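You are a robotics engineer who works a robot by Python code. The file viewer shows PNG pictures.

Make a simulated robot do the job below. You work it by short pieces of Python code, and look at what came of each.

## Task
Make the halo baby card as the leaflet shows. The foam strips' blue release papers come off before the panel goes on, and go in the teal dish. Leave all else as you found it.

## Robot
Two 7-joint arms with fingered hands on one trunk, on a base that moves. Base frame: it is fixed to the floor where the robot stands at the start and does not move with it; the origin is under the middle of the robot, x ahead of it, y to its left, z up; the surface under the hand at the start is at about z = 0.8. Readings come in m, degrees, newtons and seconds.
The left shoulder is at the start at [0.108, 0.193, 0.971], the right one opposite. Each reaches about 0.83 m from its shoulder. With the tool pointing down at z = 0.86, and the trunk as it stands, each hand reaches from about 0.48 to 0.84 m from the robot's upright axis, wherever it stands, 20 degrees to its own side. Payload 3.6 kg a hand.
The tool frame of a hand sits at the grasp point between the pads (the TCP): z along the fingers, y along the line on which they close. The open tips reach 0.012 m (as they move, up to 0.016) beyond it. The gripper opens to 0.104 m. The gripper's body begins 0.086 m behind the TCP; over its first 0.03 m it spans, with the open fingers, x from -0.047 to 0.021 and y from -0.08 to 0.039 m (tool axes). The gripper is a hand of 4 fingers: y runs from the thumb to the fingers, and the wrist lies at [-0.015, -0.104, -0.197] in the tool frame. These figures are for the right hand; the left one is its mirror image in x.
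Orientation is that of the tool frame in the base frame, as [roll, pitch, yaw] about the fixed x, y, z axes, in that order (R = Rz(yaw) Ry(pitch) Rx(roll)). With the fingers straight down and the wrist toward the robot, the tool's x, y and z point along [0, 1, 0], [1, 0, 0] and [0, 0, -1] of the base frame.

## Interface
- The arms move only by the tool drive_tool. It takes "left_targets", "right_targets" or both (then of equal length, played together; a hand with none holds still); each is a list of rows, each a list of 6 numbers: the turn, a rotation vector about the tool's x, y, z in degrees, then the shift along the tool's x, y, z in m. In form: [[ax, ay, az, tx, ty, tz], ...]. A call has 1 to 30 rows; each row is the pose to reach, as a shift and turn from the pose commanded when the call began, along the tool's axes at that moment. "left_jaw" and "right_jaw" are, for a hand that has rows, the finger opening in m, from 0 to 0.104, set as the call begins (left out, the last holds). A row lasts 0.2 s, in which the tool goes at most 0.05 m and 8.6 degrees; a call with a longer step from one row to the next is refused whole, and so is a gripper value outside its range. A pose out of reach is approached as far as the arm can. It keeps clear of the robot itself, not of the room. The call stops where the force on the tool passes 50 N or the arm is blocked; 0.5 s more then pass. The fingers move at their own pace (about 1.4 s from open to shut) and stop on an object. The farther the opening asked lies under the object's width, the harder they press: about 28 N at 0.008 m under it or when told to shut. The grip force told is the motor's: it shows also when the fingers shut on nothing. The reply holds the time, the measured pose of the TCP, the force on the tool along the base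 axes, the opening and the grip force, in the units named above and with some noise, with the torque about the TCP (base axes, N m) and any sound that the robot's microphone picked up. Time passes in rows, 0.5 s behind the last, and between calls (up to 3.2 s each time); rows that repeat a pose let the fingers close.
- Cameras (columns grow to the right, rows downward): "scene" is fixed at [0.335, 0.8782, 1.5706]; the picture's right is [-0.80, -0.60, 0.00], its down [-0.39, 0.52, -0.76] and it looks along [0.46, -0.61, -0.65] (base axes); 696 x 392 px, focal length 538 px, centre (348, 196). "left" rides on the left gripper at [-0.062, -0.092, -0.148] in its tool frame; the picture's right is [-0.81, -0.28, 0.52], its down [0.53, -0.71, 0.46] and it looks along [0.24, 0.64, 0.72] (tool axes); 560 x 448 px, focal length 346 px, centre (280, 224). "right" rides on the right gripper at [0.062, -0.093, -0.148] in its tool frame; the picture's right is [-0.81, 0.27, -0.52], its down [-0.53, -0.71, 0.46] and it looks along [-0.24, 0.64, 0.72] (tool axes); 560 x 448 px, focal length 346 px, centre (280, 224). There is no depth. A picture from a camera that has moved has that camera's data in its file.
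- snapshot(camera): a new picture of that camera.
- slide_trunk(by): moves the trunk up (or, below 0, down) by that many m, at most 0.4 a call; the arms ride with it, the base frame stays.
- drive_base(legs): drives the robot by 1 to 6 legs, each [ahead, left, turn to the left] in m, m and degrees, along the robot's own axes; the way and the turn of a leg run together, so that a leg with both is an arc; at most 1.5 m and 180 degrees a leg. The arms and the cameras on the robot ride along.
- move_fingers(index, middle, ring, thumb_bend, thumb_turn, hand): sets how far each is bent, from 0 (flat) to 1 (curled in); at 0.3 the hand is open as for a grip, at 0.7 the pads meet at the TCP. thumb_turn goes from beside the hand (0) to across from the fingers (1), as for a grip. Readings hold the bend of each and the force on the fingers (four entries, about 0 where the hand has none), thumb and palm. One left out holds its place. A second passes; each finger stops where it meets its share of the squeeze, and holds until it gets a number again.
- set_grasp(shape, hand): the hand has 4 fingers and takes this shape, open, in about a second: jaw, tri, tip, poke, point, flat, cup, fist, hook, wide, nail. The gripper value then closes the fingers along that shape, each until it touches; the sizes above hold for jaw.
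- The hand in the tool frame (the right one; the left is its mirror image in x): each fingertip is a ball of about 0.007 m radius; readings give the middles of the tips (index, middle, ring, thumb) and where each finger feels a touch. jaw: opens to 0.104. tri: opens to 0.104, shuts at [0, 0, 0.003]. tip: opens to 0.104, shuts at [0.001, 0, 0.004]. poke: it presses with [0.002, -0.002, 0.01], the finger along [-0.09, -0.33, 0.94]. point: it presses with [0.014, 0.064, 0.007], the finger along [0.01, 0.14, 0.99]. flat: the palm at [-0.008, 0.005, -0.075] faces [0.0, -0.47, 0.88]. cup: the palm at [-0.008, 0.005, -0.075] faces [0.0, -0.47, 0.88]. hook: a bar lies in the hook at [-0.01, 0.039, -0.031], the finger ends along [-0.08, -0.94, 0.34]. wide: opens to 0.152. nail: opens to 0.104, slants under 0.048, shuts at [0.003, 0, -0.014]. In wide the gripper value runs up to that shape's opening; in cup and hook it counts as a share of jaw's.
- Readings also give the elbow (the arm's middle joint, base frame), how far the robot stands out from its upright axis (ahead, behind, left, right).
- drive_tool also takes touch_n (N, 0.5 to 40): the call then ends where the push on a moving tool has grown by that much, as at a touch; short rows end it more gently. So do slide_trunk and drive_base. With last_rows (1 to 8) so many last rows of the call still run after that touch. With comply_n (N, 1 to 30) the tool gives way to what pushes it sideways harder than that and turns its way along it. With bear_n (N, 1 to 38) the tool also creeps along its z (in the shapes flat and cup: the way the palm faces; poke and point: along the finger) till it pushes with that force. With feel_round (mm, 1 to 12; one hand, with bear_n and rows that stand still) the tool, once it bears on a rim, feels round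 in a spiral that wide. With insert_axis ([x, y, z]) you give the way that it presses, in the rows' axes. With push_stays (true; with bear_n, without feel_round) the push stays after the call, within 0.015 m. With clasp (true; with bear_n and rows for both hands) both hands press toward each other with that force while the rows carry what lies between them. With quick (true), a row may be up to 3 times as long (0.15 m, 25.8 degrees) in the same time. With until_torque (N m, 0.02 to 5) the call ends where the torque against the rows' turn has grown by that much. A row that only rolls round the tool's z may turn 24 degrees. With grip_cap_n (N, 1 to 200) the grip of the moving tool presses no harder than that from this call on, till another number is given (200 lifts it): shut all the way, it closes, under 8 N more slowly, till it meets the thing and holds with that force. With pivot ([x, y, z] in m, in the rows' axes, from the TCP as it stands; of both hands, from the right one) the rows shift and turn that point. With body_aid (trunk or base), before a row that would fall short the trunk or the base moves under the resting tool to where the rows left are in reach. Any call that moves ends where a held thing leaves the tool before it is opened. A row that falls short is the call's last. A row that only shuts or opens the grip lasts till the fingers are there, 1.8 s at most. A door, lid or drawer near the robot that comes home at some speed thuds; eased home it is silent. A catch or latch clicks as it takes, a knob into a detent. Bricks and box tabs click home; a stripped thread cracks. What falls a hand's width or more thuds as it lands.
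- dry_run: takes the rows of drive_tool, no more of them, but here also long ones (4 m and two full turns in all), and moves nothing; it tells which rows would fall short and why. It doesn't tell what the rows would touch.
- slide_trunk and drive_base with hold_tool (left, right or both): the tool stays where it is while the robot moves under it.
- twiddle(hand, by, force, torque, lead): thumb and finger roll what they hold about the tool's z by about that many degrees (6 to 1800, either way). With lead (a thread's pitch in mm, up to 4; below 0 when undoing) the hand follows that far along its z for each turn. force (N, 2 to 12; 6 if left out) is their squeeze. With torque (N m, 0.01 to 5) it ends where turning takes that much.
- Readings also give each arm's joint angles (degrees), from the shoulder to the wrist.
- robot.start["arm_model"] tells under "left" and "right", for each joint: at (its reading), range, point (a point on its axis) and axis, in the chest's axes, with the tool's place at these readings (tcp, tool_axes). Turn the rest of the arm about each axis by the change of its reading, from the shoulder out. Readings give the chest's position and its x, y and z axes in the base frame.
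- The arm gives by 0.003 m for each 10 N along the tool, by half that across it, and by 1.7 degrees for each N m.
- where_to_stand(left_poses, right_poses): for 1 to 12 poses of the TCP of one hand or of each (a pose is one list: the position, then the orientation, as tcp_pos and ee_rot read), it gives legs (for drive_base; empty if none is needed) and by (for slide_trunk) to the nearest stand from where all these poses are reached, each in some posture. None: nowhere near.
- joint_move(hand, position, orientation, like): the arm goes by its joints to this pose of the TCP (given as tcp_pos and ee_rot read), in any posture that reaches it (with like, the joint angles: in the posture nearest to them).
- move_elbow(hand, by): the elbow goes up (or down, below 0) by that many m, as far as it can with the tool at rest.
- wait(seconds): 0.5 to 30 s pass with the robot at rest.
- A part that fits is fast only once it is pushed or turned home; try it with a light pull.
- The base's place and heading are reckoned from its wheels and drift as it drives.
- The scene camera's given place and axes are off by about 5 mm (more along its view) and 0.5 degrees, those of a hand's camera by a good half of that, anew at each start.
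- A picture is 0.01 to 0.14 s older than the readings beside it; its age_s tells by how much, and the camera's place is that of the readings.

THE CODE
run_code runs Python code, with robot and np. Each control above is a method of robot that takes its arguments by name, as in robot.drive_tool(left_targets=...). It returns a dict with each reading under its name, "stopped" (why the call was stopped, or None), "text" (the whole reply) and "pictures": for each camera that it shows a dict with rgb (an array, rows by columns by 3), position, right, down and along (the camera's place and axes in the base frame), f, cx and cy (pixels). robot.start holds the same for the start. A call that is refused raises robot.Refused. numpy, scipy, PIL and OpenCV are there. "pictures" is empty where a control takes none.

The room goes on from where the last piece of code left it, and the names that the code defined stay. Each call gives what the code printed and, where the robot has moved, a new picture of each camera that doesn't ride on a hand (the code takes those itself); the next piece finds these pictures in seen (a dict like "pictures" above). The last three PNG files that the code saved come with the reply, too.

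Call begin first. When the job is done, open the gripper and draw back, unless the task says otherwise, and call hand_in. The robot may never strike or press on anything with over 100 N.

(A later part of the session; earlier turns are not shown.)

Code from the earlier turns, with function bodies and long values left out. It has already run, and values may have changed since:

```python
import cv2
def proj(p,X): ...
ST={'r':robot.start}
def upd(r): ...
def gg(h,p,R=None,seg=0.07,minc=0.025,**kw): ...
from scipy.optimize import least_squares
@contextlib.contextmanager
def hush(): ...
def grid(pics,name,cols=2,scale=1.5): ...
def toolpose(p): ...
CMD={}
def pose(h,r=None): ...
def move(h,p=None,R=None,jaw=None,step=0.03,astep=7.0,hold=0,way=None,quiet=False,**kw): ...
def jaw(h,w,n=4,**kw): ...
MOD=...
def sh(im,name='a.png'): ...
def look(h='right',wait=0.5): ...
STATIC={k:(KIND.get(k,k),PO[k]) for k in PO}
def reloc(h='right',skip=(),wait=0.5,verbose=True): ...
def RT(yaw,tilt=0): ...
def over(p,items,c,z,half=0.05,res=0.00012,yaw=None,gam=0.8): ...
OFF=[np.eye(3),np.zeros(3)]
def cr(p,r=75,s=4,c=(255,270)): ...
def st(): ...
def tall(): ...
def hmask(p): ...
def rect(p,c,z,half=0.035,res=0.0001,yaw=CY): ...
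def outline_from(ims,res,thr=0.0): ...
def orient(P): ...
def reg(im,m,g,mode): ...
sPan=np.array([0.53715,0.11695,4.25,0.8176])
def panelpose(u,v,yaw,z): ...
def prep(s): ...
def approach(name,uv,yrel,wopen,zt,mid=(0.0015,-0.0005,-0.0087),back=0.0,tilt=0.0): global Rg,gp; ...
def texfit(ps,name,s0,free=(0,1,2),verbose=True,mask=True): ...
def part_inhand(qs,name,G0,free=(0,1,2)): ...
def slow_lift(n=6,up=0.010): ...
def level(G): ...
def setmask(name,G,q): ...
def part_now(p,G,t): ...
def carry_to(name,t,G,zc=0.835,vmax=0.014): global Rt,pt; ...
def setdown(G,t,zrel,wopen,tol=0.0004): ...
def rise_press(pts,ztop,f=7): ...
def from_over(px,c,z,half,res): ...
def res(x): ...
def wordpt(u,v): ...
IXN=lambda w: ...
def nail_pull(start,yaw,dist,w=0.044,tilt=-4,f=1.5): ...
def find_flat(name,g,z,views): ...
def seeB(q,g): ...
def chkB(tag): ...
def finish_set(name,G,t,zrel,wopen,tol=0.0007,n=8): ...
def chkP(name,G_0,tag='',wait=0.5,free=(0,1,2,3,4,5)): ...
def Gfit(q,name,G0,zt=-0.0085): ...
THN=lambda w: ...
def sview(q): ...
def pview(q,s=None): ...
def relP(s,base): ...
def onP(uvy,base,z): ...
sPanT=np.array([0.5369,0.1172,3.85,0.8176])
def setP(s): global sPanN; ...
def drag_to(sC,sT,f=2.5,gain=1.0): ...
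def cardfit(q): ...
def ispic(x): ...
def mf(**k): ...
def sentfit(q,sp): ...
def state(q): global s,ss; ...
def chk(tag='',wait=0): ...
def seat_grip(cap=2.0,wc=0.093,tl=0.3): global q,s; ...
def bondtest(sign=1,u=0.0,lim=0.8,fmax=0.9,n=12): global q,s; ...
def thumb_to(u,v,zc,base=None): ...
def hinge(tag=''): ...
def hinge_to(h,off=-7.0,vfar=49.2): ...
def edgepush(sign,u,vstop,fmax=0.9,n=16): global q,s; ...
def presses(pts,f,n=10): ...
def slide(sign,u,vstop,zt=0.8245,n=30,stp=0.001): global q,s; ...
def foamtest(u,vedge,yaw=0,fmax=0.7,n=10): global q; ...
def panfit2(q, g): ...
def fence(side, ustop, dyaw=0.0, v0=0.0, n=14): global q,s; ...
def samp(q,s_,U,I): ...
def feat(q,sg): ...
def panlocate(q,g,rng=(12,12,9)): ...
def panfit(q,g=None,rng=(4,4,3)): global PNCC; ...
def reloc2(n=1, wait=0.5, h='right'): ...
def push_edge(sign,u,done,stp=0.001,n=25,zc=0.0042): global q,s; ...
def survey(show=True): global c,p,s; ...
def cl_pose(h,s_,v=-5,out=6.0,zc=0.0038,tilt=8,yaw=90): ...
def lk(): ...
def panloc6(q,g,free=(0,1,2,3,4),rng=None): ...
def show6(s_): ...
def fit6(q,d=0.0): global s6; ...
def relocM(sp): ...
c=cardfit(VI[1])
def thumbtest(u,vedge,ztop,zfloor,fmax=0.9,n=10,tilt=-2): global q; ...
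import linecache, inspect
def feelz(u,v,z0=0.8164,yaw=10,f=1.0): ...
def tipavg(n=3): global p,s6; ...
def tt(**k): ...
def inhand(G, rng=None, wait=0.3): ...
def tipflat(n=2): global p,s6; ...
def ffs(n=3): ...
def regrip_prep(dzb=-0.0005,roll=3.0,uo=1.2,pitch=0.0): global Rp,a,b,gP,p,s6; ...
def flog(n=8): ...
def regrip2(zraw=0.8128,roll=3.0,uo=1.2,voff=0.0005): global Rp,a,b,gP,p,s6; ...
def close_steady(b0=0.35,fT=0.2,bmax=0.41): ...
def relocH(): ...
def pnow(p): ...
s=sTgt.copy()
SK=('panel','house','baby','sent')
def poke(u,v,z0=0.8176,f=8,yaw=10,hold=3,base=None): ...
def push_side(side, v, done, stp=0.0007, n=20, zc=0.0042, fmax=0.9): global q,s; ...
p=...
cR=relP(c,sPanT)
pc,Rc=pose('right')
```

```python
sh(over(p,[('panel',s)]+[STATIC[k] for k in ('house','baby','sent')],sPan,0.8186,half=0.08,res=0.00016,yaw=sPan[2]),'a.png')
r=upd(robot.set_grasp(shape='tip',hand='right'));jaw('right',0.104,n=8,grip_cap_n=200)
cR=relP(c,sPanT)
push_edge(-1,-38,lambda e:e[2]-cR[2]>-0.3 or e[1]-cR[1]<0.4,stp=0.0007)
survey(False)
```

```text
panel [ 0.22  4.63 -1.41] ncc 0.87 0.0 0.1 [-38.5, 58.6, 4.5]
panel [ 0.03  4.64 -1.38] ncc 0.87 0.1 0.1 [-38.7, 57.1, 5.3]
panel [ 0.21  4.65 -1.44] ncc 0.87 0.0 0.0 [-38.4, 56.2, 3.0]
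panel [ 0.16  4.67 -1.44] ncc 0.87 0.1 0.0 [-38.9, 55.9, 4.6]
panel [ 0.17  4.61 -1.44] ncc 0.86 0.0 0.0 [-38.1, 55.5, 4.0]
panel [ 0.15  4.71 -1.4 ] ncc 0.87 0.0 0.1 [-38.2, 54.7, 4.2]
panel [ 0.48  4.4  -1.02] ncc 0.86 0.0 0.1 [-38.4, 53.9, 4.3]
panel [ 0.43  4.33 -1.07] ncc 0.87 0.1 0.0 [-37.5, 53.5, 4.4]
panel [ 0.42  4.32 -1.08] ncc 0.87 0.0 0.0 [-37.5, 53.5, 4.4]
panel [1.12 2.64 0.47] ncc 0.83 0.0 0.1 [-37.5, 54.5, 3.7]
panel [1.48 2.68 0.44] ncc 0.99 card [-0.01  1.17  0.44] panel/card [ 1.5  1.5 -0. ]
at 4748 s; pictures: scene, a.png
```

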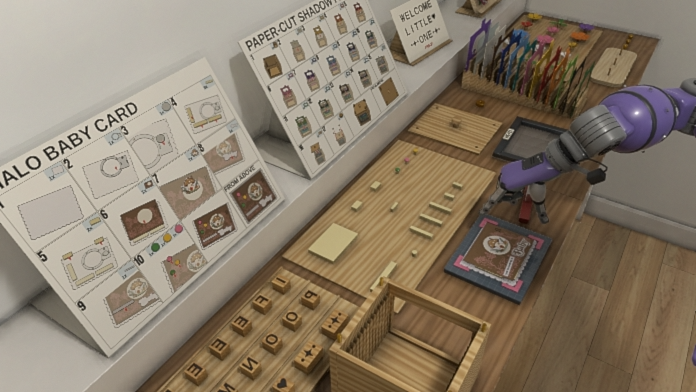

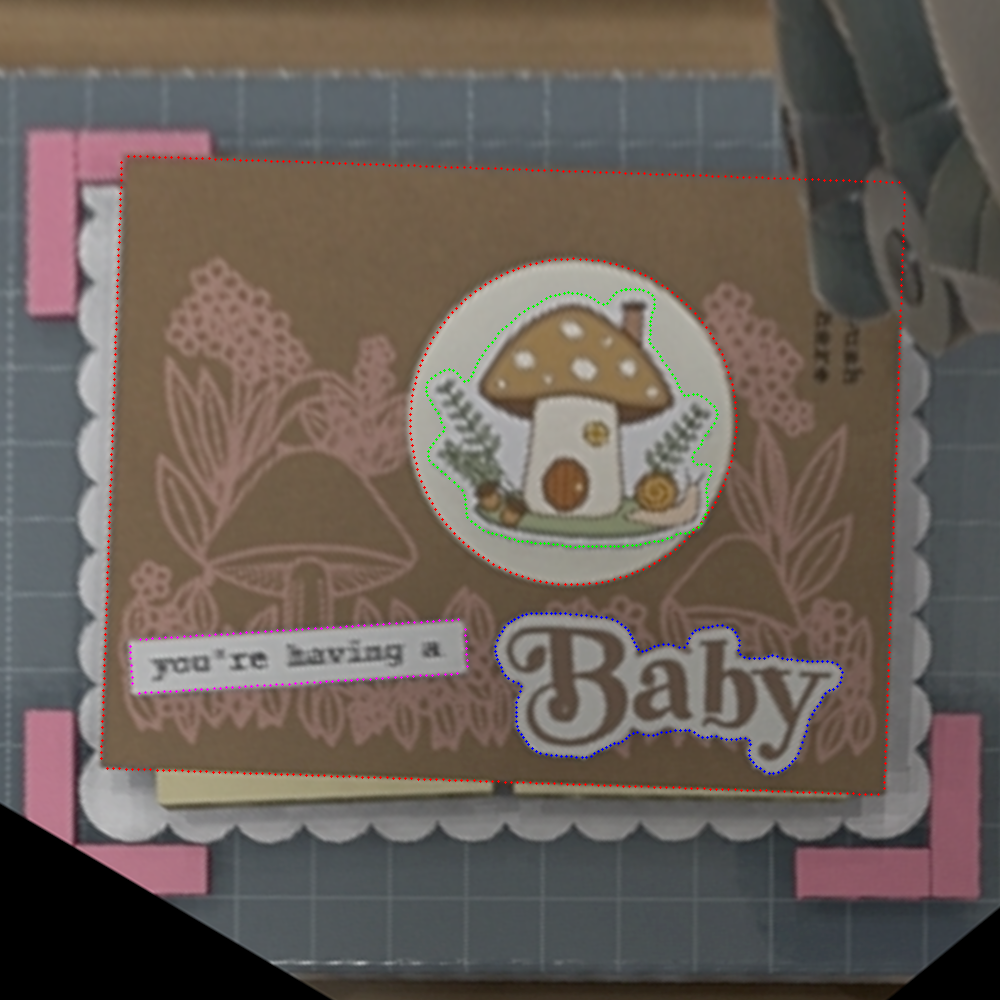

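```python
cR=relP(c,sPanT)
push_edge(-1,0,lambda e:e[1]-cR[1]<0.45,stp=0.0005)
survey(False)
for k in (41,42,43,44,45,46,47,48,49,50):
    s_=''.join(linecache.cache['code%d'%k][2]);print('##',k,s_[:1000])
```

```text
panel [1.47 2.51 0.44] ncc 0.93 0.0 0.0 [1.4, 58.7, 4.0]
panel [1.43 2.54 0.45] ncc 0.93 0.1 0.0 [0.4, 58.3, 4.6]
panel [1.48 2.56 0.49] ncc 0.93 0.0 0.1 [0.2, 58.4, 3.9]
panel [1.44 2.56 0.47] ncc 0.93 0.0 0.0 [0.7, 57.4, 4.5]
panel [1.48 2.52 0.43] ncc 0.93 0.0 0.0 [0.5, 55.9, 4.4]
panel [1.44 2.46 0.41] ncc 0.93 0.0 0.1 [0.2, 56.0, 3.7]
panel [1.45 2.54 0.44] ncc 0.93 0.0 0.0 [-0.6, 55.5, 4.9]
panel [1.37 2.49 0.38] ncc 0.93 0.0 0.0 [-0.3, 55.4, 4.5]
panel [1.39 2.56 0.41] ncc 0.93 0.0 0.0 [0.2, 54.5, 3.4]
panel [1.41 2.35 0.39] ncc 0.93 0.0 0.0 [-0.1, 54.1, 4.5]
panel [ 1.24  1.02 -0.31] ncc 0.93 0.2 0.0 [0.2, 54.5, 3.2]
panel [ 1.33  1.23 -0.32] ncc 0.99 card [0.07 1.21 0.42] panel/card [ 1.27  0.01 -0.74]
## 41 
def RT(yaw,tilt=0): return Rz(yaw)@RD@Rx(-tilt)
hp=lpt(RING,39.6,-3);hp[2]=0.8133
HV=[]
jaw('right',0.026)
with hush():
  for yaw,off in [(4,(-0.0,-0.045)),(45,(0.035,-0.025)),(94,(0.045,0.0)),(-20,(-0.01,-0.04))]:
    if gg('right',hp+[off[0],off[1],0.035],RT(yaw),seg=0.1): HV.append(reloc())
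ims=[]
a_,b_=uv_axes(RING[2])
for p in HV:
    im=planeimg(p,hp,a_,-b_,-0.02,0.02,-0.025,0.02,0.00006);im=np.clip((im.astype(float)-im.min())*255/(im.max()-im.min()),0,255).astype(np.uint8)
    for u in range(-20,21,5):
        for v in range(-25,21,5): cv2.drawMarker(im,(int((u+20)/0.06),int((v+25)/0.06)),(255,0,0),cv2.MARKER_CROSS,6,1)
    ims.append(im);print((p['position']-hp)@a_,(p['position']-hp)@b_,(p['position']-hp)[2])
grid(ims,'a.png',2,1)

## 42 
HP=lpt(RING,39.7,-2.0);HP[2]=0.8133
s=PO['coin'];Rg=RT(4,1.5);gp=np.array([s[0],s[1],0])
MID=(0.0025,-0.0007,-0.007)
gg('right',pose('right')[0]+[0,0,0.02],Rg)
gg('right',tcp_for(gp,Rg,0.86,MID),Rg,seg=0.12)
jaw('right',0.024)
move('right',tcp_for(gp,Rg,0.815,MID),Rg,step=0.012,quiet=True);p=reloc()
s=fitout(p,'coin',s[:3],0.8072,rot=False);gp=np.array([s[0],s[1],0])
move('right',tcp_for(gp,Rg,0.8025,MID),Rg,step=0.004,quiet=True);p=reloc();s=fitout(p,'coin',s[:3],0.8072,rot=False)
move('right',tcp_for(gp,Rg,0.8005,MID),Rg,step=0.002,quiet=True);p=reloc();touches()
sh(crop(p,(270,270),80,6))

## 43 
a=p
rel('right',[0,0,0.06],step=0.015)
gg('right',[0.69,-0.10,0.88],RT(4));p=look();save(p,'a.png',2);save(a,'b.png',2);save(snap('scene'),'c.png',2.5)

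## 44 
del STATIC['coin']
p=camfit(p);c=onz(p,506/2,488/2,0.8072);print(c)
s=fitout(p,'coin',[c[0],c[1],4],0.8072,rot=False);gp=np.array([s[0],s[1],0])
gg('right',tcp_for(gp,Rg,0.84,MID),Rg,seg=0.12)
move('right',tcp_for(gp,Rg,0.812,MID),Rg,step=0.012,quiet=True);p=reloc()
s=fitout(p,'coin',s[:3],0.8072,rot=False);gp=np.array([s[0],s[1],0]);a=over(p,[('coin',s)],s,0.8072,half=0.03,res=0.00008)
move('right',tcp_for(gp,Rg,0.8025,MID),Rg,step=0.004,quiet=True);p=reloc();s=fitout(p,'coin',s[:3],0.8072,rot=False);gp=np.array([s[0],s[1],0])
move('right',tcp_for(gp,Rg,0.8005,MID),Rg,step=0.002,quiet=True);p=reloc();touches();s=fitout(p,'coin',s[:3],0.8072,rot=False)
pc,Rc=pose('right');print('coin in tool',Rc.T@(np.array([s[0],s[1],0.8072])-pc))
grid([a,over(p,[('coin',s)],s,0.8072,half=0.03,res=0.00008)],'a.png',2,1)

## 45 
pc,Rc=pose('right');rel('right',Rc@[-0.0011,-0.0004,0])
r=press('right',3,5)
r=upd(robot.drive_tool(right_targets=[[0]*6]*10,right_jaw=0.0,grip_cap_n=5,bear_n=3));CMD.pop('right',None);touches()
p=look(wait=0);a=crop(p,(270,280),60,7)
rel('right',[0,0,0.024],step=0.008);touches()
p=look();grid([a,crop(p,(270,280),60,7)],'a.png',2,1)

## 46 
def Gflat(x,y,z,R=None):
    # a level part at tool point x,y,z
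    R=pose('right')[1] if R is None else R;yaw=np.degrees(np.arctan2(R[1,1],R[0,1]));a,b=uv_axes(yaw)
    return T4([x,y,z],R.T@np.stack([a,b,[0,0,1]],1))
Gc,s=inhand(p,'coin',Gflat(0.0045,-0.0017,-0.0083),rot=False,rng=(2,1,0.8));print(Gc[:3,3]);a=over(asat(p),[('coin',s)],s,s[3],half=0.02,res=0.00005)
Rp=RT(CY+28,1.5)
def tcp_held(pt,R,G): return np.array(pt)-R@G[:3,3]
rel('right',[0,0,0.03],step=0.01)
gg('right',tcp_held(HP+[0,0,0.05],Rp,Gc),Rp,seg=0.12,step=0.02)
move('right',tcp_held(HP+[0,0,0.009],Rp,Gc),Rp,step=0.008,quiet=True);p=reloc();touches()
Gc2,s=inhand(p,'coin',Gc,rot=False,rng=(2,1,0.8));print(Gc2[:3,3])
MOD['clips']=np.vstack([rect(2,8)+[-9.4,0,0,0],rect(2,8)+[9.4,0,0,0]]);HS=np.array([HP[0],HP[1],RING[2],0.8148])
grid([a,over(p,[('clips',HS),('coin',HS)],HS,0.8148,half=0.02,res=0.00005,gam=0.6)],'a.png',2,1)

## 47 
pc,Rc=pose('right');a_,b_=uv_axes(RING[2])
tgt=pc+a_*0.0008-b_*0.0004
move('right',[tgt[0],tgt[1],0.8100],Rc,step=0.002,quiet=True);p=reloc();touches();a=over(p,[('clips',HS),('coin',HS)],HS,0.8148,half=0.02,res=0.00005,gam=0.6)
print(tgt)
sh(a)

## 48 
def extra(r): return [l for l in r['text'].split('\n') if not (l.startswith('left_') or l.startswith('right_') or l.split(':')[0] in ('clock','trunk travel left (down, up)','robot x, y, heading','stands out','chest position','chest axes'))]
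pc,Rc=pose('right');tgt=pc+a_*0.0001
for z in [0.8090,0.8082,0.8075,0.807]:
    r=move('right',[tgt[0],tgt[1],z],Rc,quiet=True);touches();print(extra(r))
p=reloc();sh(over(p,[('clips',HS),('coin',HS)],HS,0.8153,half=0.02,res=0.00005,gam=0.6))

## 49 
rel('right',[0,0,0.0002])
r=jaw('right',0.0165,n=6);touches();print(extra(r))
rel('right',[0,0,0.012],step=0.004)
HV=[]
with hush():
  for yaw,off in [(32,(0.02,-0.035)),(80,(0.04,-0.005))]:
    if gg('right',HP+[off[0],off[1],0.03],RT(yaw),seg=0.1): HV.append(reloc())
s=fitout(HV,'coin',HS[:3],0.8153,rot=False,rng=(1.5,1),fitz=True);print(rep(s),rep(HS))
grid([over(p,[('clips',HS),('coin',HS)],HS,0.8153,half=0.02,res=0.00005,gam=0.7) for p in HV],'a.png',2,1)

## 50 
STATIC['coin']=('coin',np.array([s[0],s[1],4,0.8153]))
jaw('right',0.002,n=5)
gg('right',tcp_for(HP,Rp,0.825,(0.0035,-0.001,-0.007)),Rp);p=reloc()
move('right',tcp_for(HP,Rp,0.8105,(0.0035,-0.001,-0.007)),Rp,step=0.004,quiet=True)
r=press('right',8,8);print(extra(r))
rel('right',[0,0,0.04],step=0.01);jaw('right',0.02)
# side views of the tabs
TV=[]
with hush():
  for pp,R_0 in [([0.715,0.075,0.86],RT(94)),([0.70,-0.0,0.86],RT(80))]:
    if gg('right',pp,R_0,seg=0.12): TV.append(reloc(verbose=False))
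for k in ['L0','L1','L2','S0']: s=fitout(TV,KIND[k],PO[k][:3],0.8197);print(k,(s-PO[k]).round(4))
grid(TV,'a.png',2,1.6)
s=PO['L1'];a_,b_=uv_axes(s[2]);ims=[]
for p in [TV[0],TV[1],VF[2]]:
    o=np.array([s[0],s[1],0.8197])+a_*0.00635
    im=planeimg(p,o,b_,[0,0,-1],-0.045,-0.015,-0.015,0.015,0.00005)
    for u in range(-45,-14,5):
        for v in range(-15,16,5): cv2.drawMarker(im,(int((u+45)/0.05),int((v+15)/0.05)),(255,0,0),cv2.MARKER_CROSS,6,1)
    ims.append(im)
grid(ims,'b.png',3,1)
at 4771 s; pictures: scene
```

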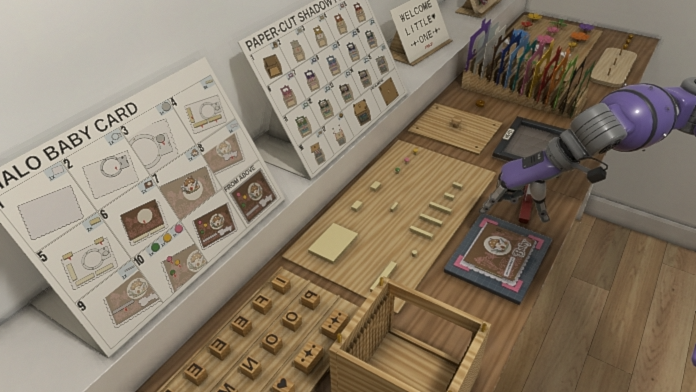

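```python
cR=relP(c,sPanT)
push_side(1,22,lambda e:e[0]-cR[0]<0.55,stp=0.0005)
survey(False)
r=upd(robot.set_grasp(shape='nail',hand='right'));jaw('right',0.022,n=8,grip_cap_n=200)
DV=[]
with hush():
    assert gg('right',[0.66,0.02,0.89],RT(10),seg=0.1)
    for pp,RR in [([0.80,-0.07,0.87],RT(0)),([0.82,-0.11,0.86],RT(-10))]:
        assert gg('right',pp,RR,seg=0.1);DV.append(reloc(skip=SK))
grid(DV,'a.png',2,1.6)
```

```text
panel [ 0.95  1.32 -0.02] ncc 0.93 0.0 0.0 [73.7, 22.2, 3.7]
panel [1.02 1.2  0.06] ncc 0.93 0.0 0.1 [73.6, 22.0, 4.1]
panel [1.02 1.21 0.12] ncc 0.93 0.0 0.0 [72.8, 22.0, 4.5]
panel [ 1.    1.29 -0.04] ncc 0.94 0.0 0.1 [71.4, 22.4, 4.3]
panel [ 0.96  1.3  -0.03] ncc 0.94 0.1 0.1 [71.5, 22.4, 4.2]
panel [ 0.92  1.36 -0.12] ncc 0.93 0.0 0.0 [71.5, 22.3, 3.3]
panel [ 0.96  1.32 -0.02] ncc 0.94 0.0 0.1 [70.0, 22.7, 4.6]
panel [ 0.92  1.36 -0.02] ncc 0.93 0.1 0.0 [70.1, 22.6, 4.5]
panel [0.89 1.2  0.04] ncc 0.94 0.1 0.0 [69.4, 22.0, 4.6]
panel [-0.59  0.87  0.31] ncc 0.94 0.0 0.0 [70.4, 21.8, 4.3]
panel [-0.25  0.82  0.04] ncc 0.99 card [0.04 1.18 0.47] panel/card [-0.3  -0.36 -0.42]
at 4802 s; pictures: scene, a.png
```

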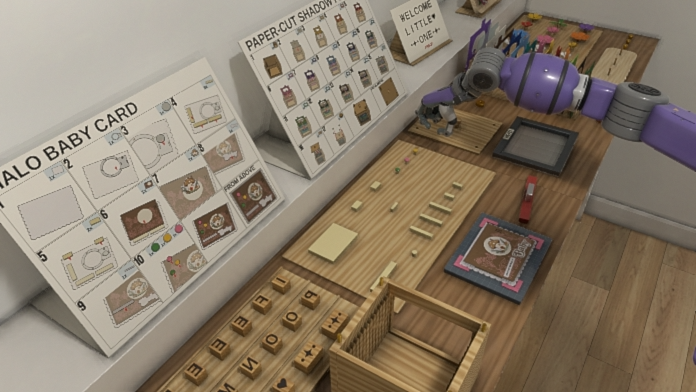

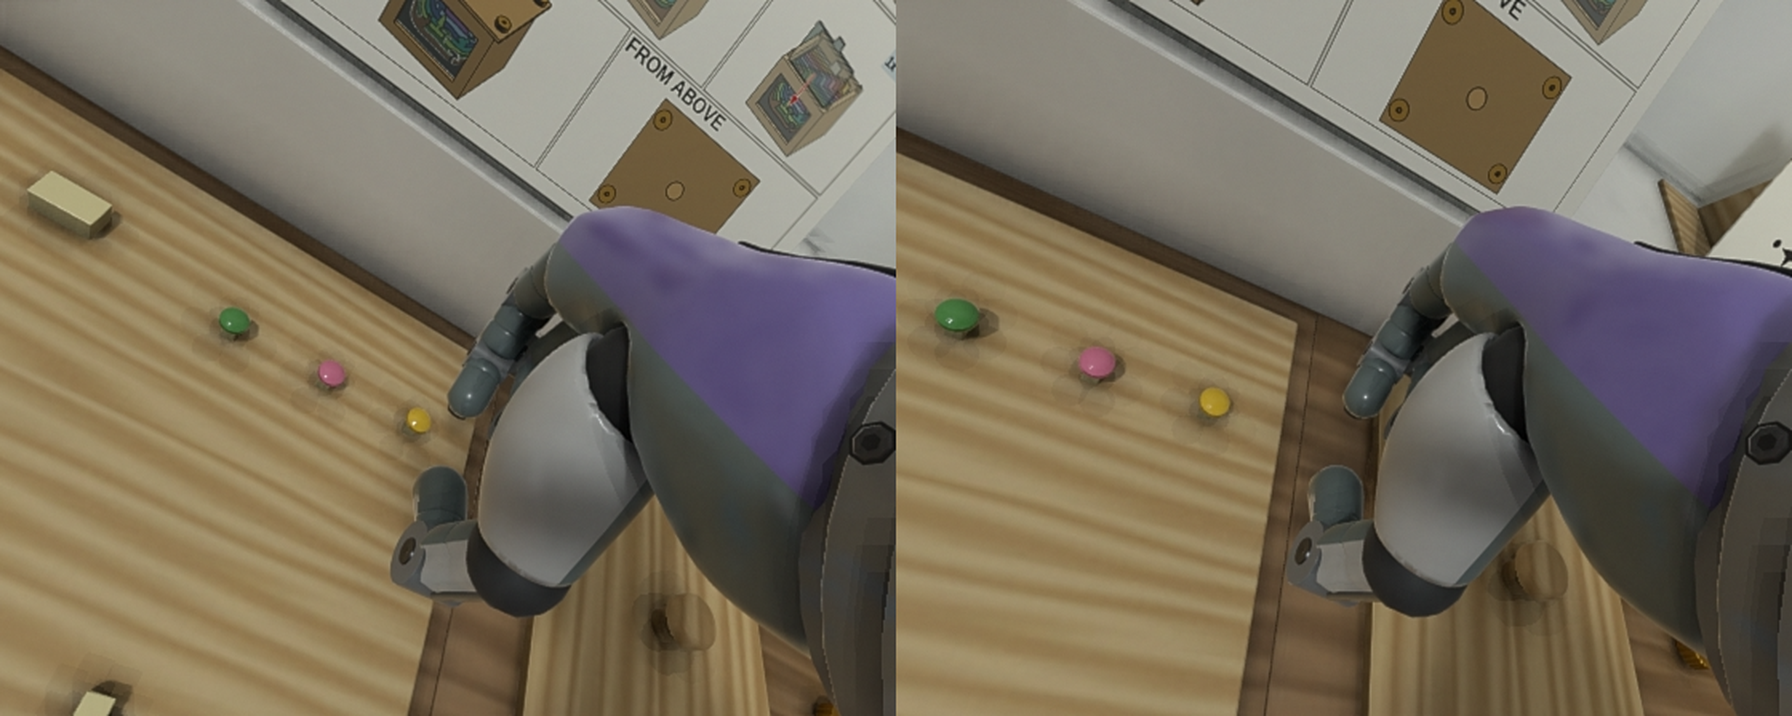

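```python
with hush():
    for pp,RR in [([0.835,-0.055,0.845],RT(0)),([0.82,-0.005,0.845],RT(-5,8))]:
        assert gg('right',pp,RR,seg=0.1);DV.append(reloc(skip=SK))
ims=[]
for q in DV:
    for nme in ('green','pink','yellow'):
        s_=STATIC[nme][1];x=proj(q,np.array([[s_[0],s_[1],s_[3]]]))[0].astype(int)
        if 25<x[0]<535 and 25<x[1]<423: ims.append(cv2.resize(q['rgb'][x[1]-24:x[1]+24,x[0]-24:x[0]+24],None,fx=7,fy=7,interpolation=cv2.INTER_CUBIC))
        else: ims.append(np.zeros((336,336,3),np.uint8))
grid(ims,'a.png',3,1);grid(DV[2:],'b.png',2,1.4)
```

```text
at 4805 s; pictures: scene, a.png, b.png
```

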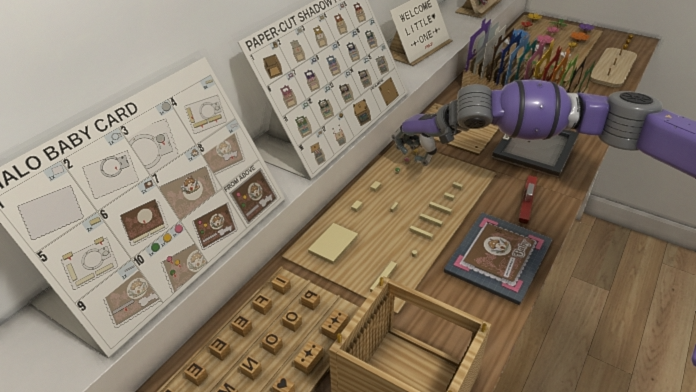

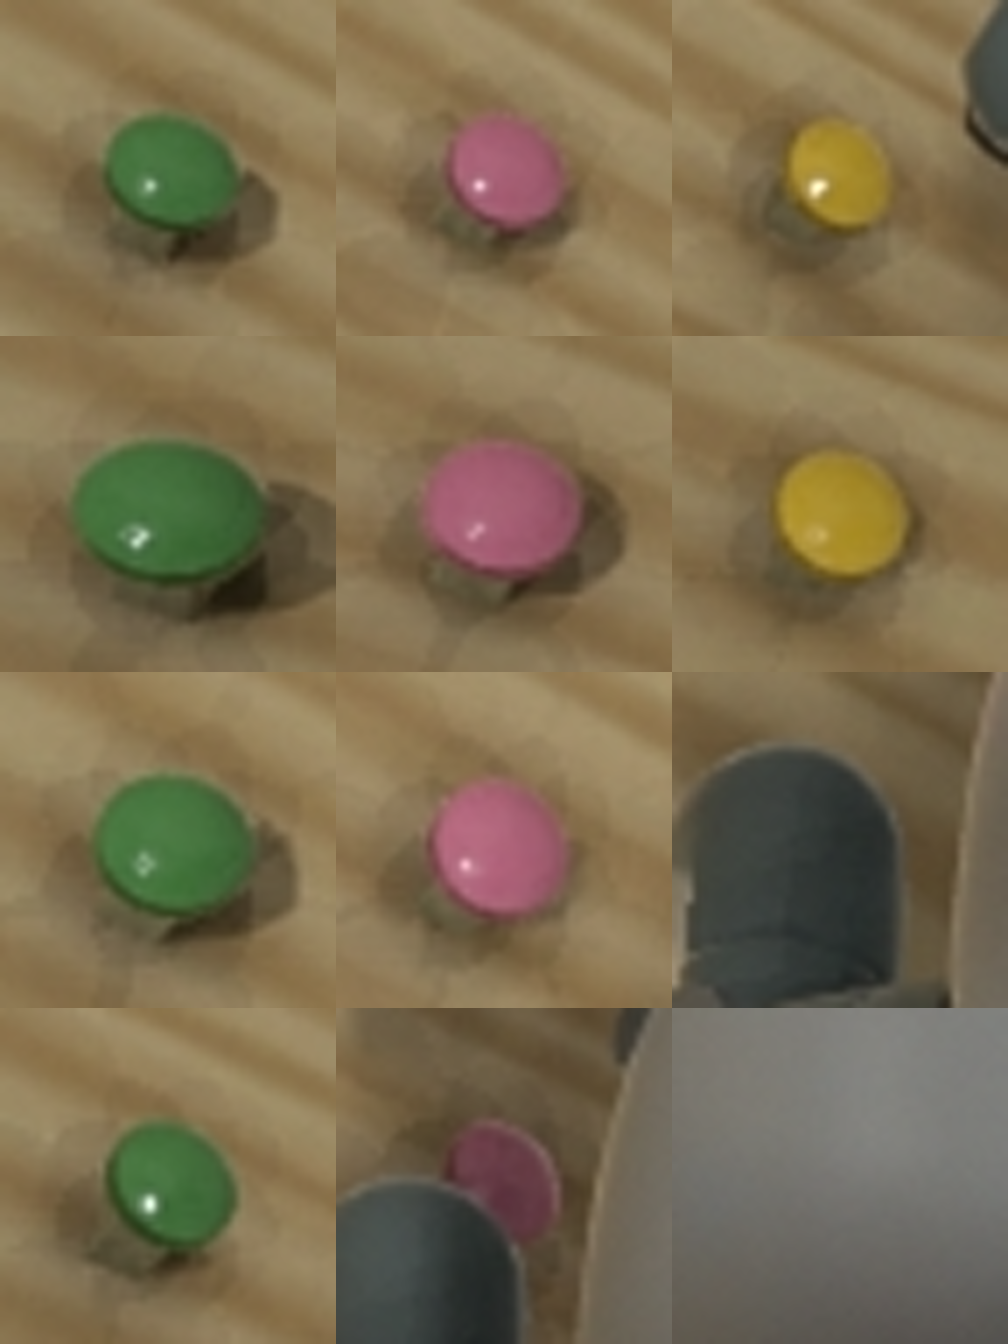

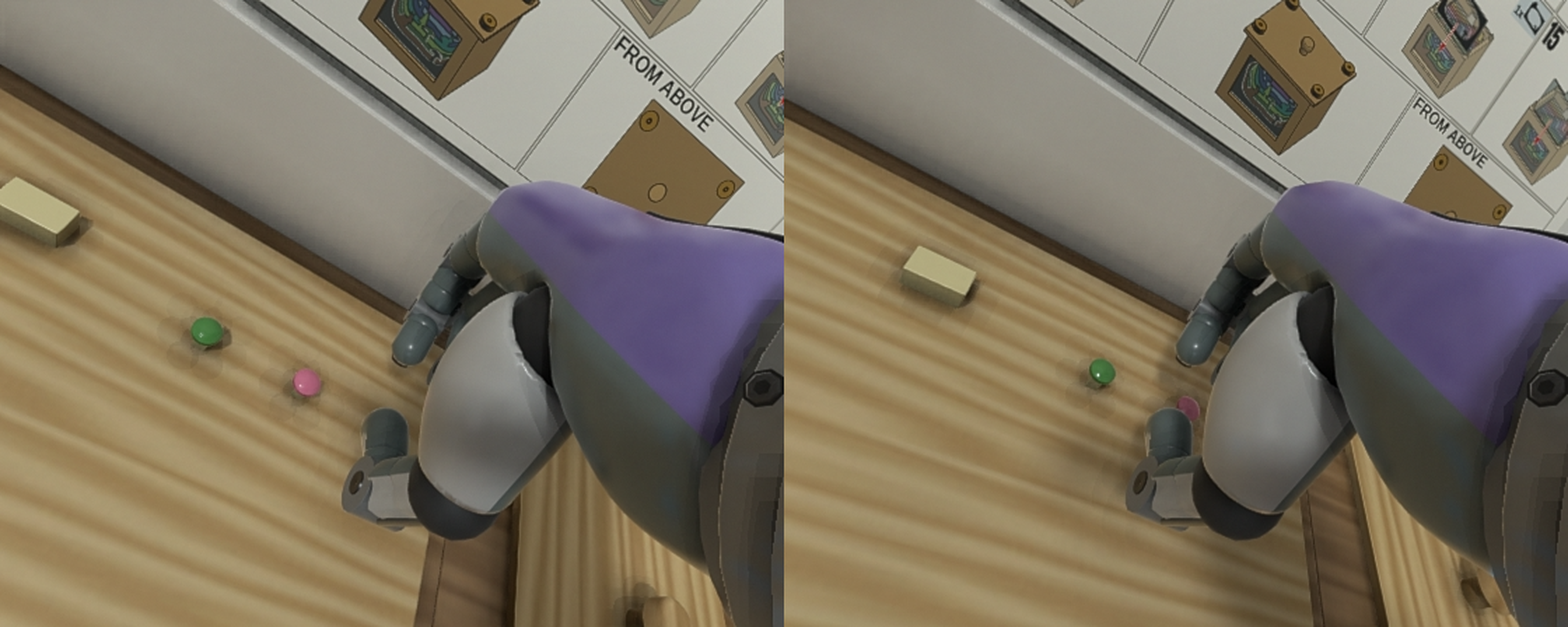

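```python
def dotcontour(q,nme,x0,r=20,k=6):
    x0=np.round(x0).astype(int)
    if not(r<x0[0]<560-r and r<x0[1]<448-r): return None
    im=cv2.resize(q['rgb'][x0[1]-r:x0[1]+r,x0[0]-r:x0[0]+r].astype(np.float32),None,fx=k,fy=k,interpolation=cv2.INTER_CUBIC);im=np.maximum(im,1);ch=im/im.sum(2,keepdims=True)
    f={'green':ch[...,1]-ch[...,0],'pink':ch[...,0]+0.6*ch[...,2]-1.6*ch[...,1],'yellow':ch[...,0]+ch[...,1]-2*ch[...,2]}[nme]
    f=cv2.GaussianBlur(f,(0,0),2);hi=np.percentile(f,92);lo=np.median(f);m=(f>(hi+lo)/2).astype(np.uint8)
    cs=cv2.findContours(m,cv2.RETR_EXTERNAL,cv2.CHAIN_APPROX_NONE)[0]
    if not cs: return None
    cc=max(cs,key=cv2.contourArea);return (cc[:,0][::4]+0.5)/k+x0-r
TH_=np.linspace(0,2*np.pi,48,endpoint=False)
def dotpts(c3,R_=6.0,h1=1.0,h2=2.0):
    pr=[(R_,0),(R_,h1)]+[(R_*t,h1+h2*(1-t*t)) for t in (0.85,0.7,0.5,0.25)]
    return np.vstack([np.c_[r_*np.cos(TH_),r_*np.sin(TH_),np.full(48,z_)] for r_,z_ in pr])/1000+c3
def silres(q,C,P):
    # support function differences
    x=proj(q,P);D=np.c_[np.cos(TH_[::2]),np.sin(TH_[::2])];return (C@D.T).max(0)-(x@D.T).max(0)
OBS=[]
for i,q in enumerate(DV):
    for j,nme in enumerate(('green','pink','yellow')):
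        if (i,j) in ((2,2),(3,1),(3,2)): continue
        s_=STATIC[nme][1];C=dotcontour(q,nme,proj(q,np.array([[s_[0],s_[1],s_[3]]]))[0]);OBS.append((q,j,C))
x0=np.r_[np.ravel([STATIC[n_][1][:2] for n_ in ('green','pink','yellow')])*1000,815.5,6,1,2]
def res(x): return np.concatenate([silres(q,C,dotpts(np.r_[x[2*j:2*j+2],x[6]]/1000,*x[7:])) for q,j,C in OBS]+[[(x[8]-1)*0.5,(x[9]-2)*0.3]])
so=least_squares(res,x0,loss='soft_l1',f_scale=0.4,diff_step=None,x_scale=1);print(so.x.round(2),np.sqrt(np.mean(so.fun**2)))
print([np.round(so.fun[24*i:24*i+24].std(),2) for i in range(len(OBS))]);print(STATIC['peg'])
```

```text
[840.73  13.74 843.81 -31.07 846.71 -75.84 815.92   5.87   1.37   2.  ] 0.41836870930864895
[np.float64(0.16), np.float64(0.2), np.float64(0.3), np.float64(0.17), np.float64(0.18), np.float64(0.34), np.float64(0.11), np.float64(0.12), np.float64(0.18)]
('peg', array([0.6706, 0.2169, 4.    , 0.8153]))
at 4805 s; pictures: none, as the robot has not moved
```

```python
for j,nme in enumerate(('green','pink','yellow')): STATIC[nme]=('dot',np.array([so.x[2*j]/1000,so.x[2*j+1]/1000,4.0,0.8172]))
Rg=RT(2,1.0);g0=np.array([0.815,0.0137,0.0])
with hush(): assert gg('right',[0.812,0.012,0.835],Rg,seg=0.1)
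p=reloc(skip=SK)
move('right',[0.812,0.012,0.804],Rg,step=0.005,quiet=True);p=reloc(skip=SK)
for z in np.arange(0.802,0.796,-0.0006):
    r=move('right',[0.812,0.012,z],Rg,quiet=True);f=r['right_finger forces'];print('%.4f'%z,r['right_tcp_pos'][2],f[0],f[4],r.get('right_touch'))
    if max(f)>0.6: break
p=reloc(skip=SK);tall();ZB=ST['r']['right_tcp_pos'][2]
move('right',[0.812,0.012,0.822],Rg,step=0.005,quiet=True)
sh(p['rgb'],'a.png')
```

```text
camfit n 29 d [-0.04 -0.06 -0.02  0.14 -0.19  0.23] sd [0.78 0.44 0.94] tool [0.8116 0.0116 0.8355] cmd [0.812 0.012 0.835]
camfit n 6 d [ 0.01  0.25 -0.26 -1.27 -0.55 -0.6 ] sd [0.79 1.03 0.91] tool [0.813  0.0114 0.8099] cmd [0.813  0.0129 0.81  ]
0.8020 0.8088 18.2 0.0 [[0.0021, 0.0262, -0.011], None, None, None]
camfit n 5 d [-0.03  0.04 -0.07 -0.27 -0.25  0.01] sd [0.91 1.16 0.93] tool [0.8132 0.0122 0.8089] cmd [0.8141 0.0117 0.8092]
w 0.0212 gf 0.1 ff [19.1, 0.1, 0.0, 0.0, 0.1, 0.1] F [-3.4, -2.4, 19.0] 
 touch [[0.0016, 0.0266, -0.0104], None, None, None] 
 tips [[0.0031, 0.0167, -0.0135], [-0.0085, -0.0035, -0.0469], [-0.0249, -0.0075, -0.0551], [0.0019, -0.0189, -0.0156]] None
at 4811 s; pictures: scene, a.png
```

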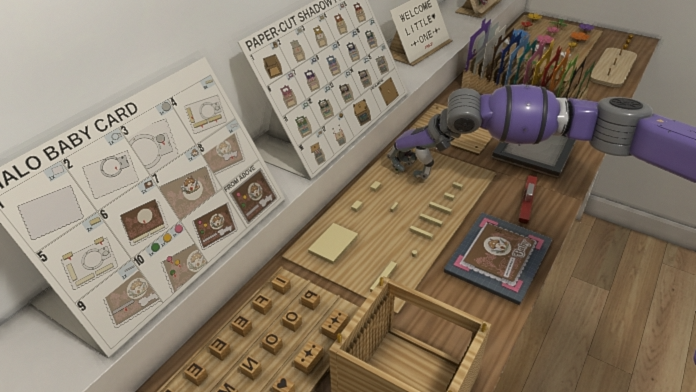

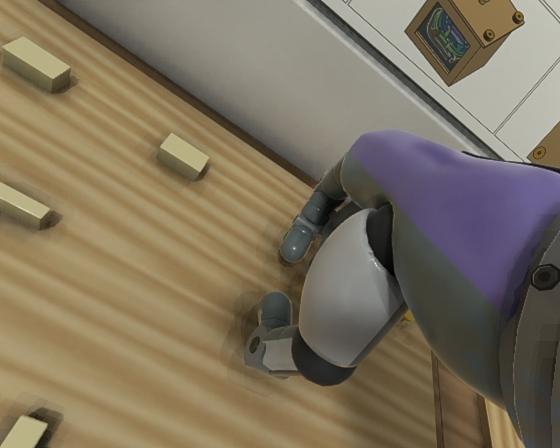

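```python
with hush():
    assert gg('right',[0.812,0.012,0.845],Rg,seg=0.1)
    assert gg('right',[0.835,-0.055,0.845],RT(0),seg=0.1)
p=reloc(skip=SK+('green',))
sh(p['rgb'],'a.png');x=proj(p,np.array([STATIC['green'][1][[0,1,3]]]))[0].astype(int)
sh(cv2.resize(p['rgb'][x[1]-40:x[1]+40,x[0]-40:x[0]+40],None,fx=8,fy=8,interpolation=cv2.INTER_CUBIC),'b.png')
```

```text
camfit n 38 d [ 0.12  0.22  0.03 -0.95  0.61 -0.57] sd [0.64 0.38 1.01] tool [ 0.8339 -0.0545  0.8425] cmd [ 0.8349 -0.0548  0.8447]
at 4814 s; pictures: scene, a.png, b.png
```

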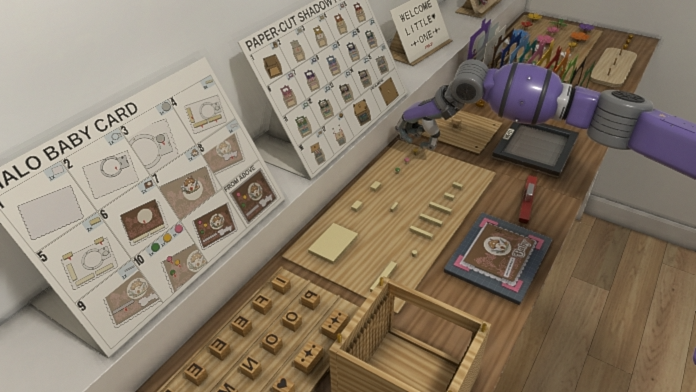

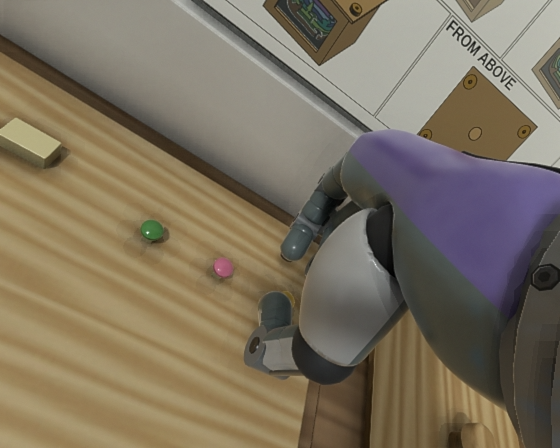

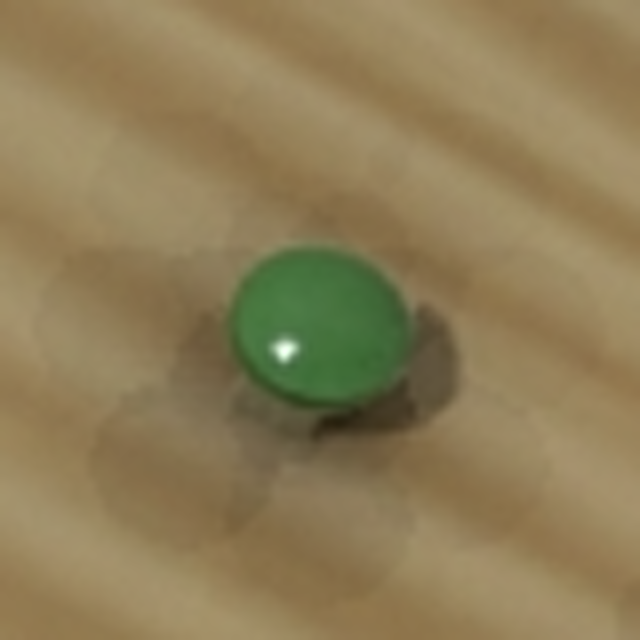

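```python
ZD=0.8157
def dotloc(q,nme,g,z0=ZD,r=22):
    C=dotcontour(q,nme,proj(q,np.array([[g[0],g[1],z0+0.0015]]))[0],r=r)
    so=least_squares(lambda x:silres(q,C,dotpts(np.r_[x/1000,z0],5.87,1.37,2.0)),np.array(g[:2])*1000,loss='cauchy',f_scale=0.4)
    return np.r_[so.x/1000,z0],float(np.median(np.abs(so.fun)))
def rawlook():
    q=look();pc,Rc=pose('right');a_,A=toolpose(q);CMD['right']=(a_,Rc);return q
def dot_in_tool(q,nme,g):
    d,e=dotloc(q,nme,g);a_,A=toolpose(q);t=A.T@(d-a_);print(nme,d.round(4),'e %.2f'%e,'bottom centre in tool',(t*1000).round(1));return d,t
MIDD=np.array([0.0033,-0.0010,-0.0075])
def dot_approach(nme,yaw=2,w=0.022):
    global Rg,gD,dD,q
    Rg=RT(yaw,1.0);dD=np.r_[STATIC[nme][1][:2],ZD];gD=dD-Rg@MIDD
    jaw('right',w,n=4,grip_cap_n=200)
    with hush():
        assert gg('right',np.r_[gD[:2]+[-0.004,-0.02],0.84],Rg,seg=0.1)
    q=rawlook();dD,t=dot_in_tool(q,nme,dD);gD=dD-Rg@MIDD
    move('right',gD+[0,0,0.024],Rg,step=0.008,quiet=True);q=rawlook()
    for dz in (0.014,0.010,0.007,0.005,0.003,0.0015):
        r=move('right',gD+[0,0,dz],Rg,step=0.004,quiet=True)
        if max(r['right_finger forces'])>0.5: print('touch',dz,r.get('right_touch'));return
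        if dz==0.007: q=rawlook()
    q=rawlook();d,t=dot_in_tool(q,nme,dD);tall()
dot_approach('green')
sh(cr(q,r=60,s=7,c=(280,280)),'a.png')
```

```text
green [0.844  0.0133 0.8157] e 0.26 bottom centre in tool [22.1  3.1 26.3]
green [0.8419 0.0138 0.8157] e 0.39 bottom centre in tool [ 3.  -0.6 -4.4]
w 0.0226 gf 0.0 ff [0.0, 0.0, 0.0, 0.1, 0.0, 0.0] F [0.4, 0.6, -0.1] 
 touch None 
 tips [[0.0023, 0.0188, -0.0145], [-0.0085, -0.0035, -0.0469], [-0.0249, -0.0075, -0.0551], [0.0019, -0.0189, -0.0156]] None
at 4822 s; pictures: scene, a.png
```

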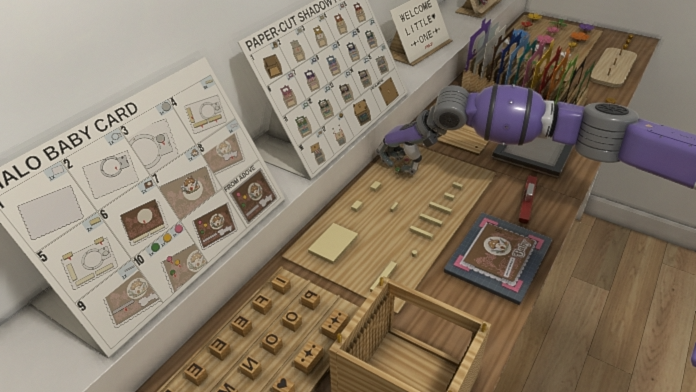

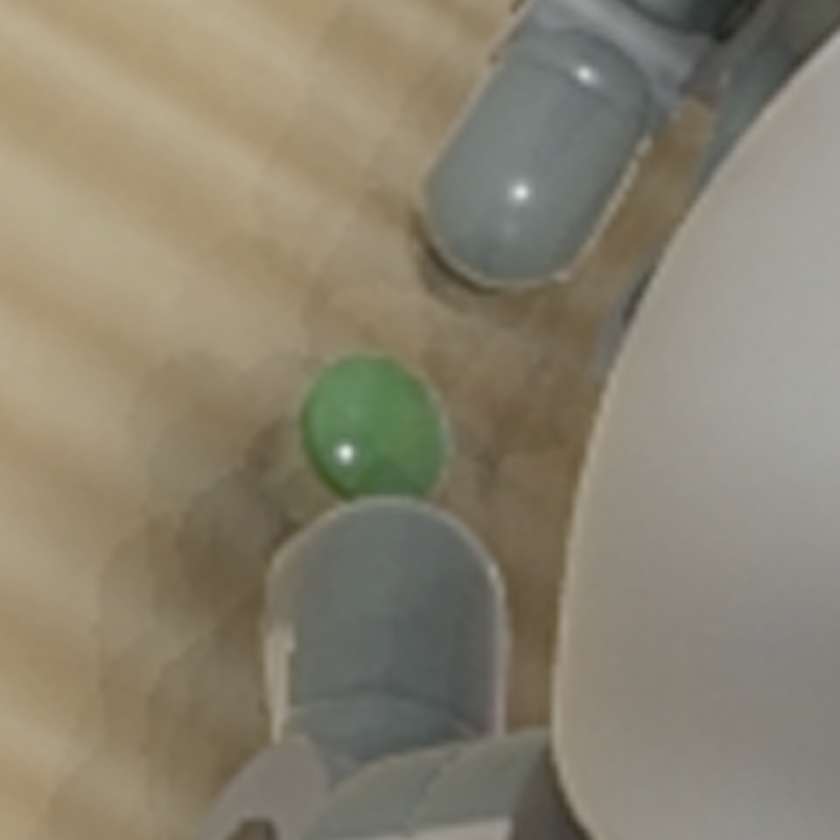

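```python
def dot_settle(nme,n=4):
    global q,dD
    for k in range(n):
        q=rawlook();d,t=dot_in_tool(q,nme,dD);e=t-MIDD
        if np.abs(e[:2]).max()<0.0008 and abs(e[2])<0.0006: return True
        pc,Rc=pose('right');r=move('right',pc+Rc@(e*[0.7,0.7,0.85]),Rg,step=0.001,quiet=True)
        if max(r['right_finger forces'])>0.5: print('touch',r.get('right_touch'));return False
    return np.abs(e).max()<0.0011
ok=dot_settle('green');ims=[cr(q,r=50,s=5,c=(275,280))]
if ok:
    for w in (0.017,0.013,0.009,0.005):
        r=jaw('right',w,n=6,grip_cap_n=2);print(w,st(),r.get('right_touch'));ims.append(cr(look(wait=0),r=50,s=5,c=(275,280)))
        if min(r['right_finger forces'][0],r['right_finger forces'][4])>0.8: break
grid(ims,'a.png',3,1)
```

```text
green [0.8419 0.0138 0.8157] e 0.35 bottom centre in tool [ 3.1 -0.6 -4.4]
green [0.8425 0.0133 0.8157] e 0.25 bottom centre in tool [ 3.  -0.2 -6.4]
green [0.8421 0.0132 0.8157] e 0.40 bottom centre in tool [ 3.3 -1.9 -8.6]
green [0.8419 0.0138 0.8157] e 0.27 bottom centre in tool [ 3.9 -1.1 -7.4]
0.017 (0.019, 0.1, 0.0, 0.0) None
0.013 (0.0143, 0.1, 0.0, 0.1) None
0.009 (0.0109, 0.1, 0.1, 0.6) [None, None, None, [0.004, -0.0076, -0.0102]]
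0.005 (0.0084, 1.4, 0.0, 2.5) [None, None, None, [0.0041, -0.0069, -0.0089]]
at 4835 s; pictures: scene, a.png
```

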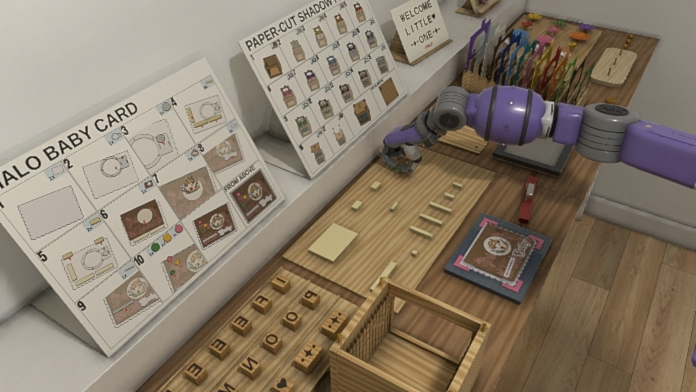

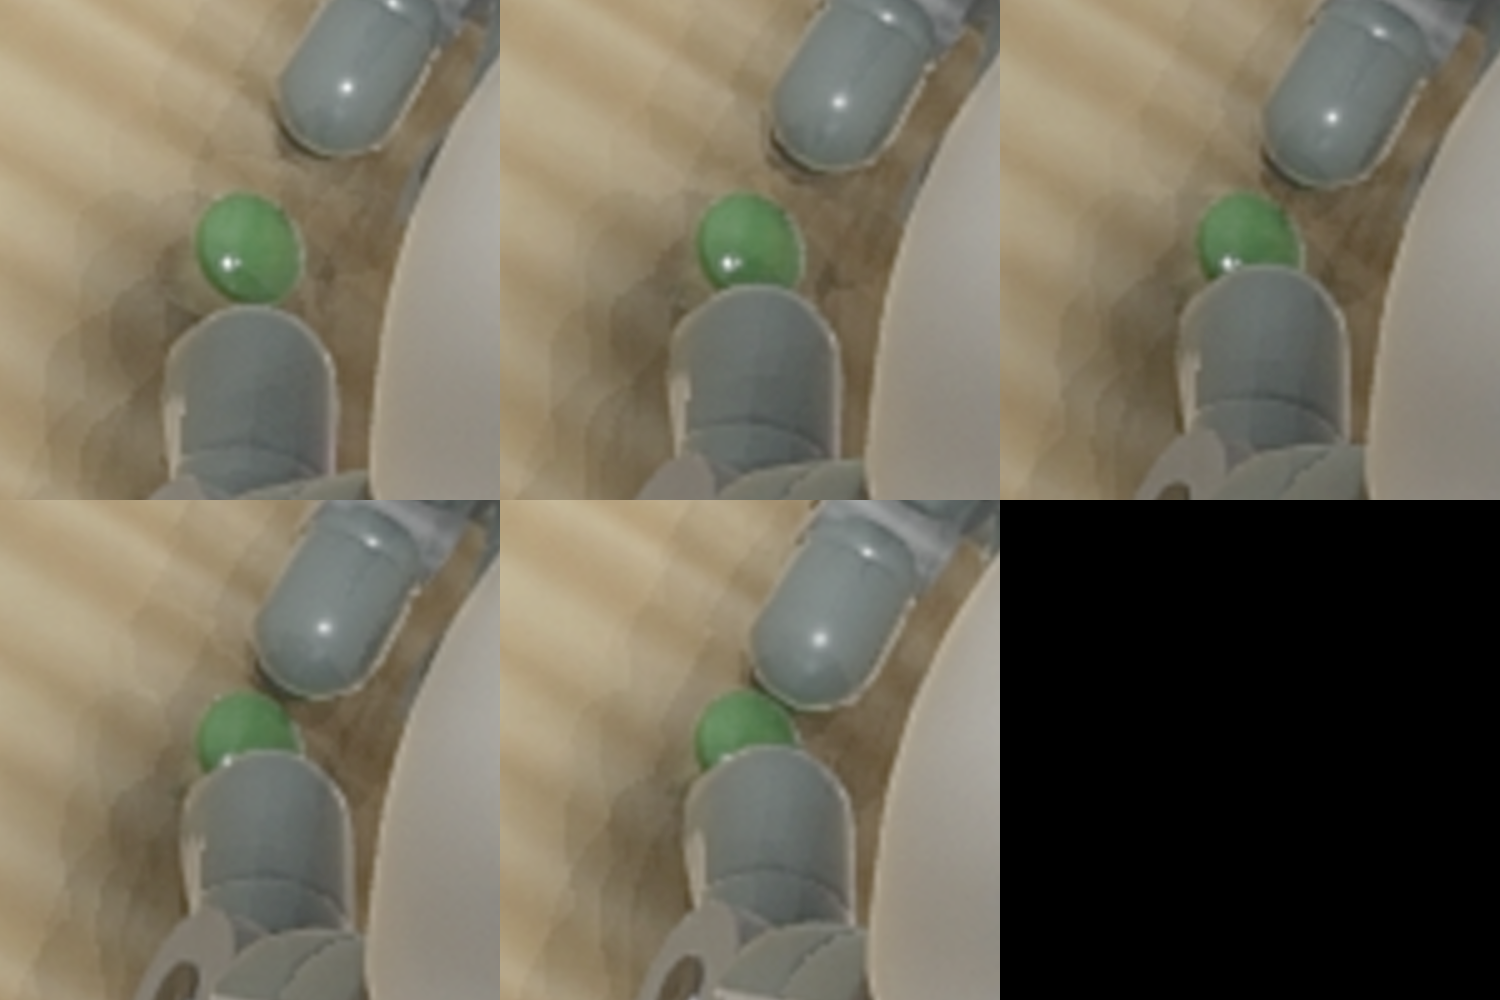

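```python
r=upd(robot.wait(seconds=1.0));print(r['right_mean force']);tall()
pc,Rc=pose('right');r=move('right',pc+Rc@[0,-0.0008,0],Rg,quiet=True);tall()
r=jaw('right',0.0,n=8,grip_cap_n=2.5);r=upd(robot.wait(seconds=1.0));print(r['right_mean force']);tall()
q=look(wait=0);sh(cr(q,r=50,s=7,c=(275,280)),'a.png')
```

```text
[-2.02, 0.13, 1.34]
w 0.0084 gf 2.6 ff [0.0, 0.0, 0.1, 0.0, 2.5, 0.0] F [-1.8, -0.3, 0.8] 
 touch [None, None, None, [0.0039, -0.0066, -0.0086]] 
 tips [[0.003, 0.011, -0.014], [-0.0089, -0.0026, -0.0511], [-0.0256, -0.0067, -0.0583], [0.0021, -0.0122, -0.015]] None
w 0.0084 gf 2.2 ff [0.5, 0.0, 0.1, 0.1, 2.2, 0.0] F [-1.0, 1.1, 1.6] 
 touch [[0.0044, 0.0064, -0.0107], None, None, [0.0029, -0.0066, -0.0083]] 
 tips [[0.003, 0.011, -0.014], [-0.0089, -0.0026, -0.0511], [-0.0256, -0.0067, -0.0583], [0.0021, -0.0122, -0.015]] None
[-0.88, -0.92, 1.79]
w 0.0078 gf 2.7 ff [1.6, 0.1, 0.0, 0.0, 2.5, 0.0] F [-1.2, -0.1, 1.5] 
 touch [[0.0034, 0.0063, -0.0085], None, None, [0.0031, -0.0061, -0.0096]] 
 tips [[0.003, 0.011, -0.014], [-0.0085, -0.0031, -0.0515], [-0.0251, -0.0056, -0.0603], [0.0021, -0.0116, -0.015]] None
at 4839 s; pictures: scene, a.png
```

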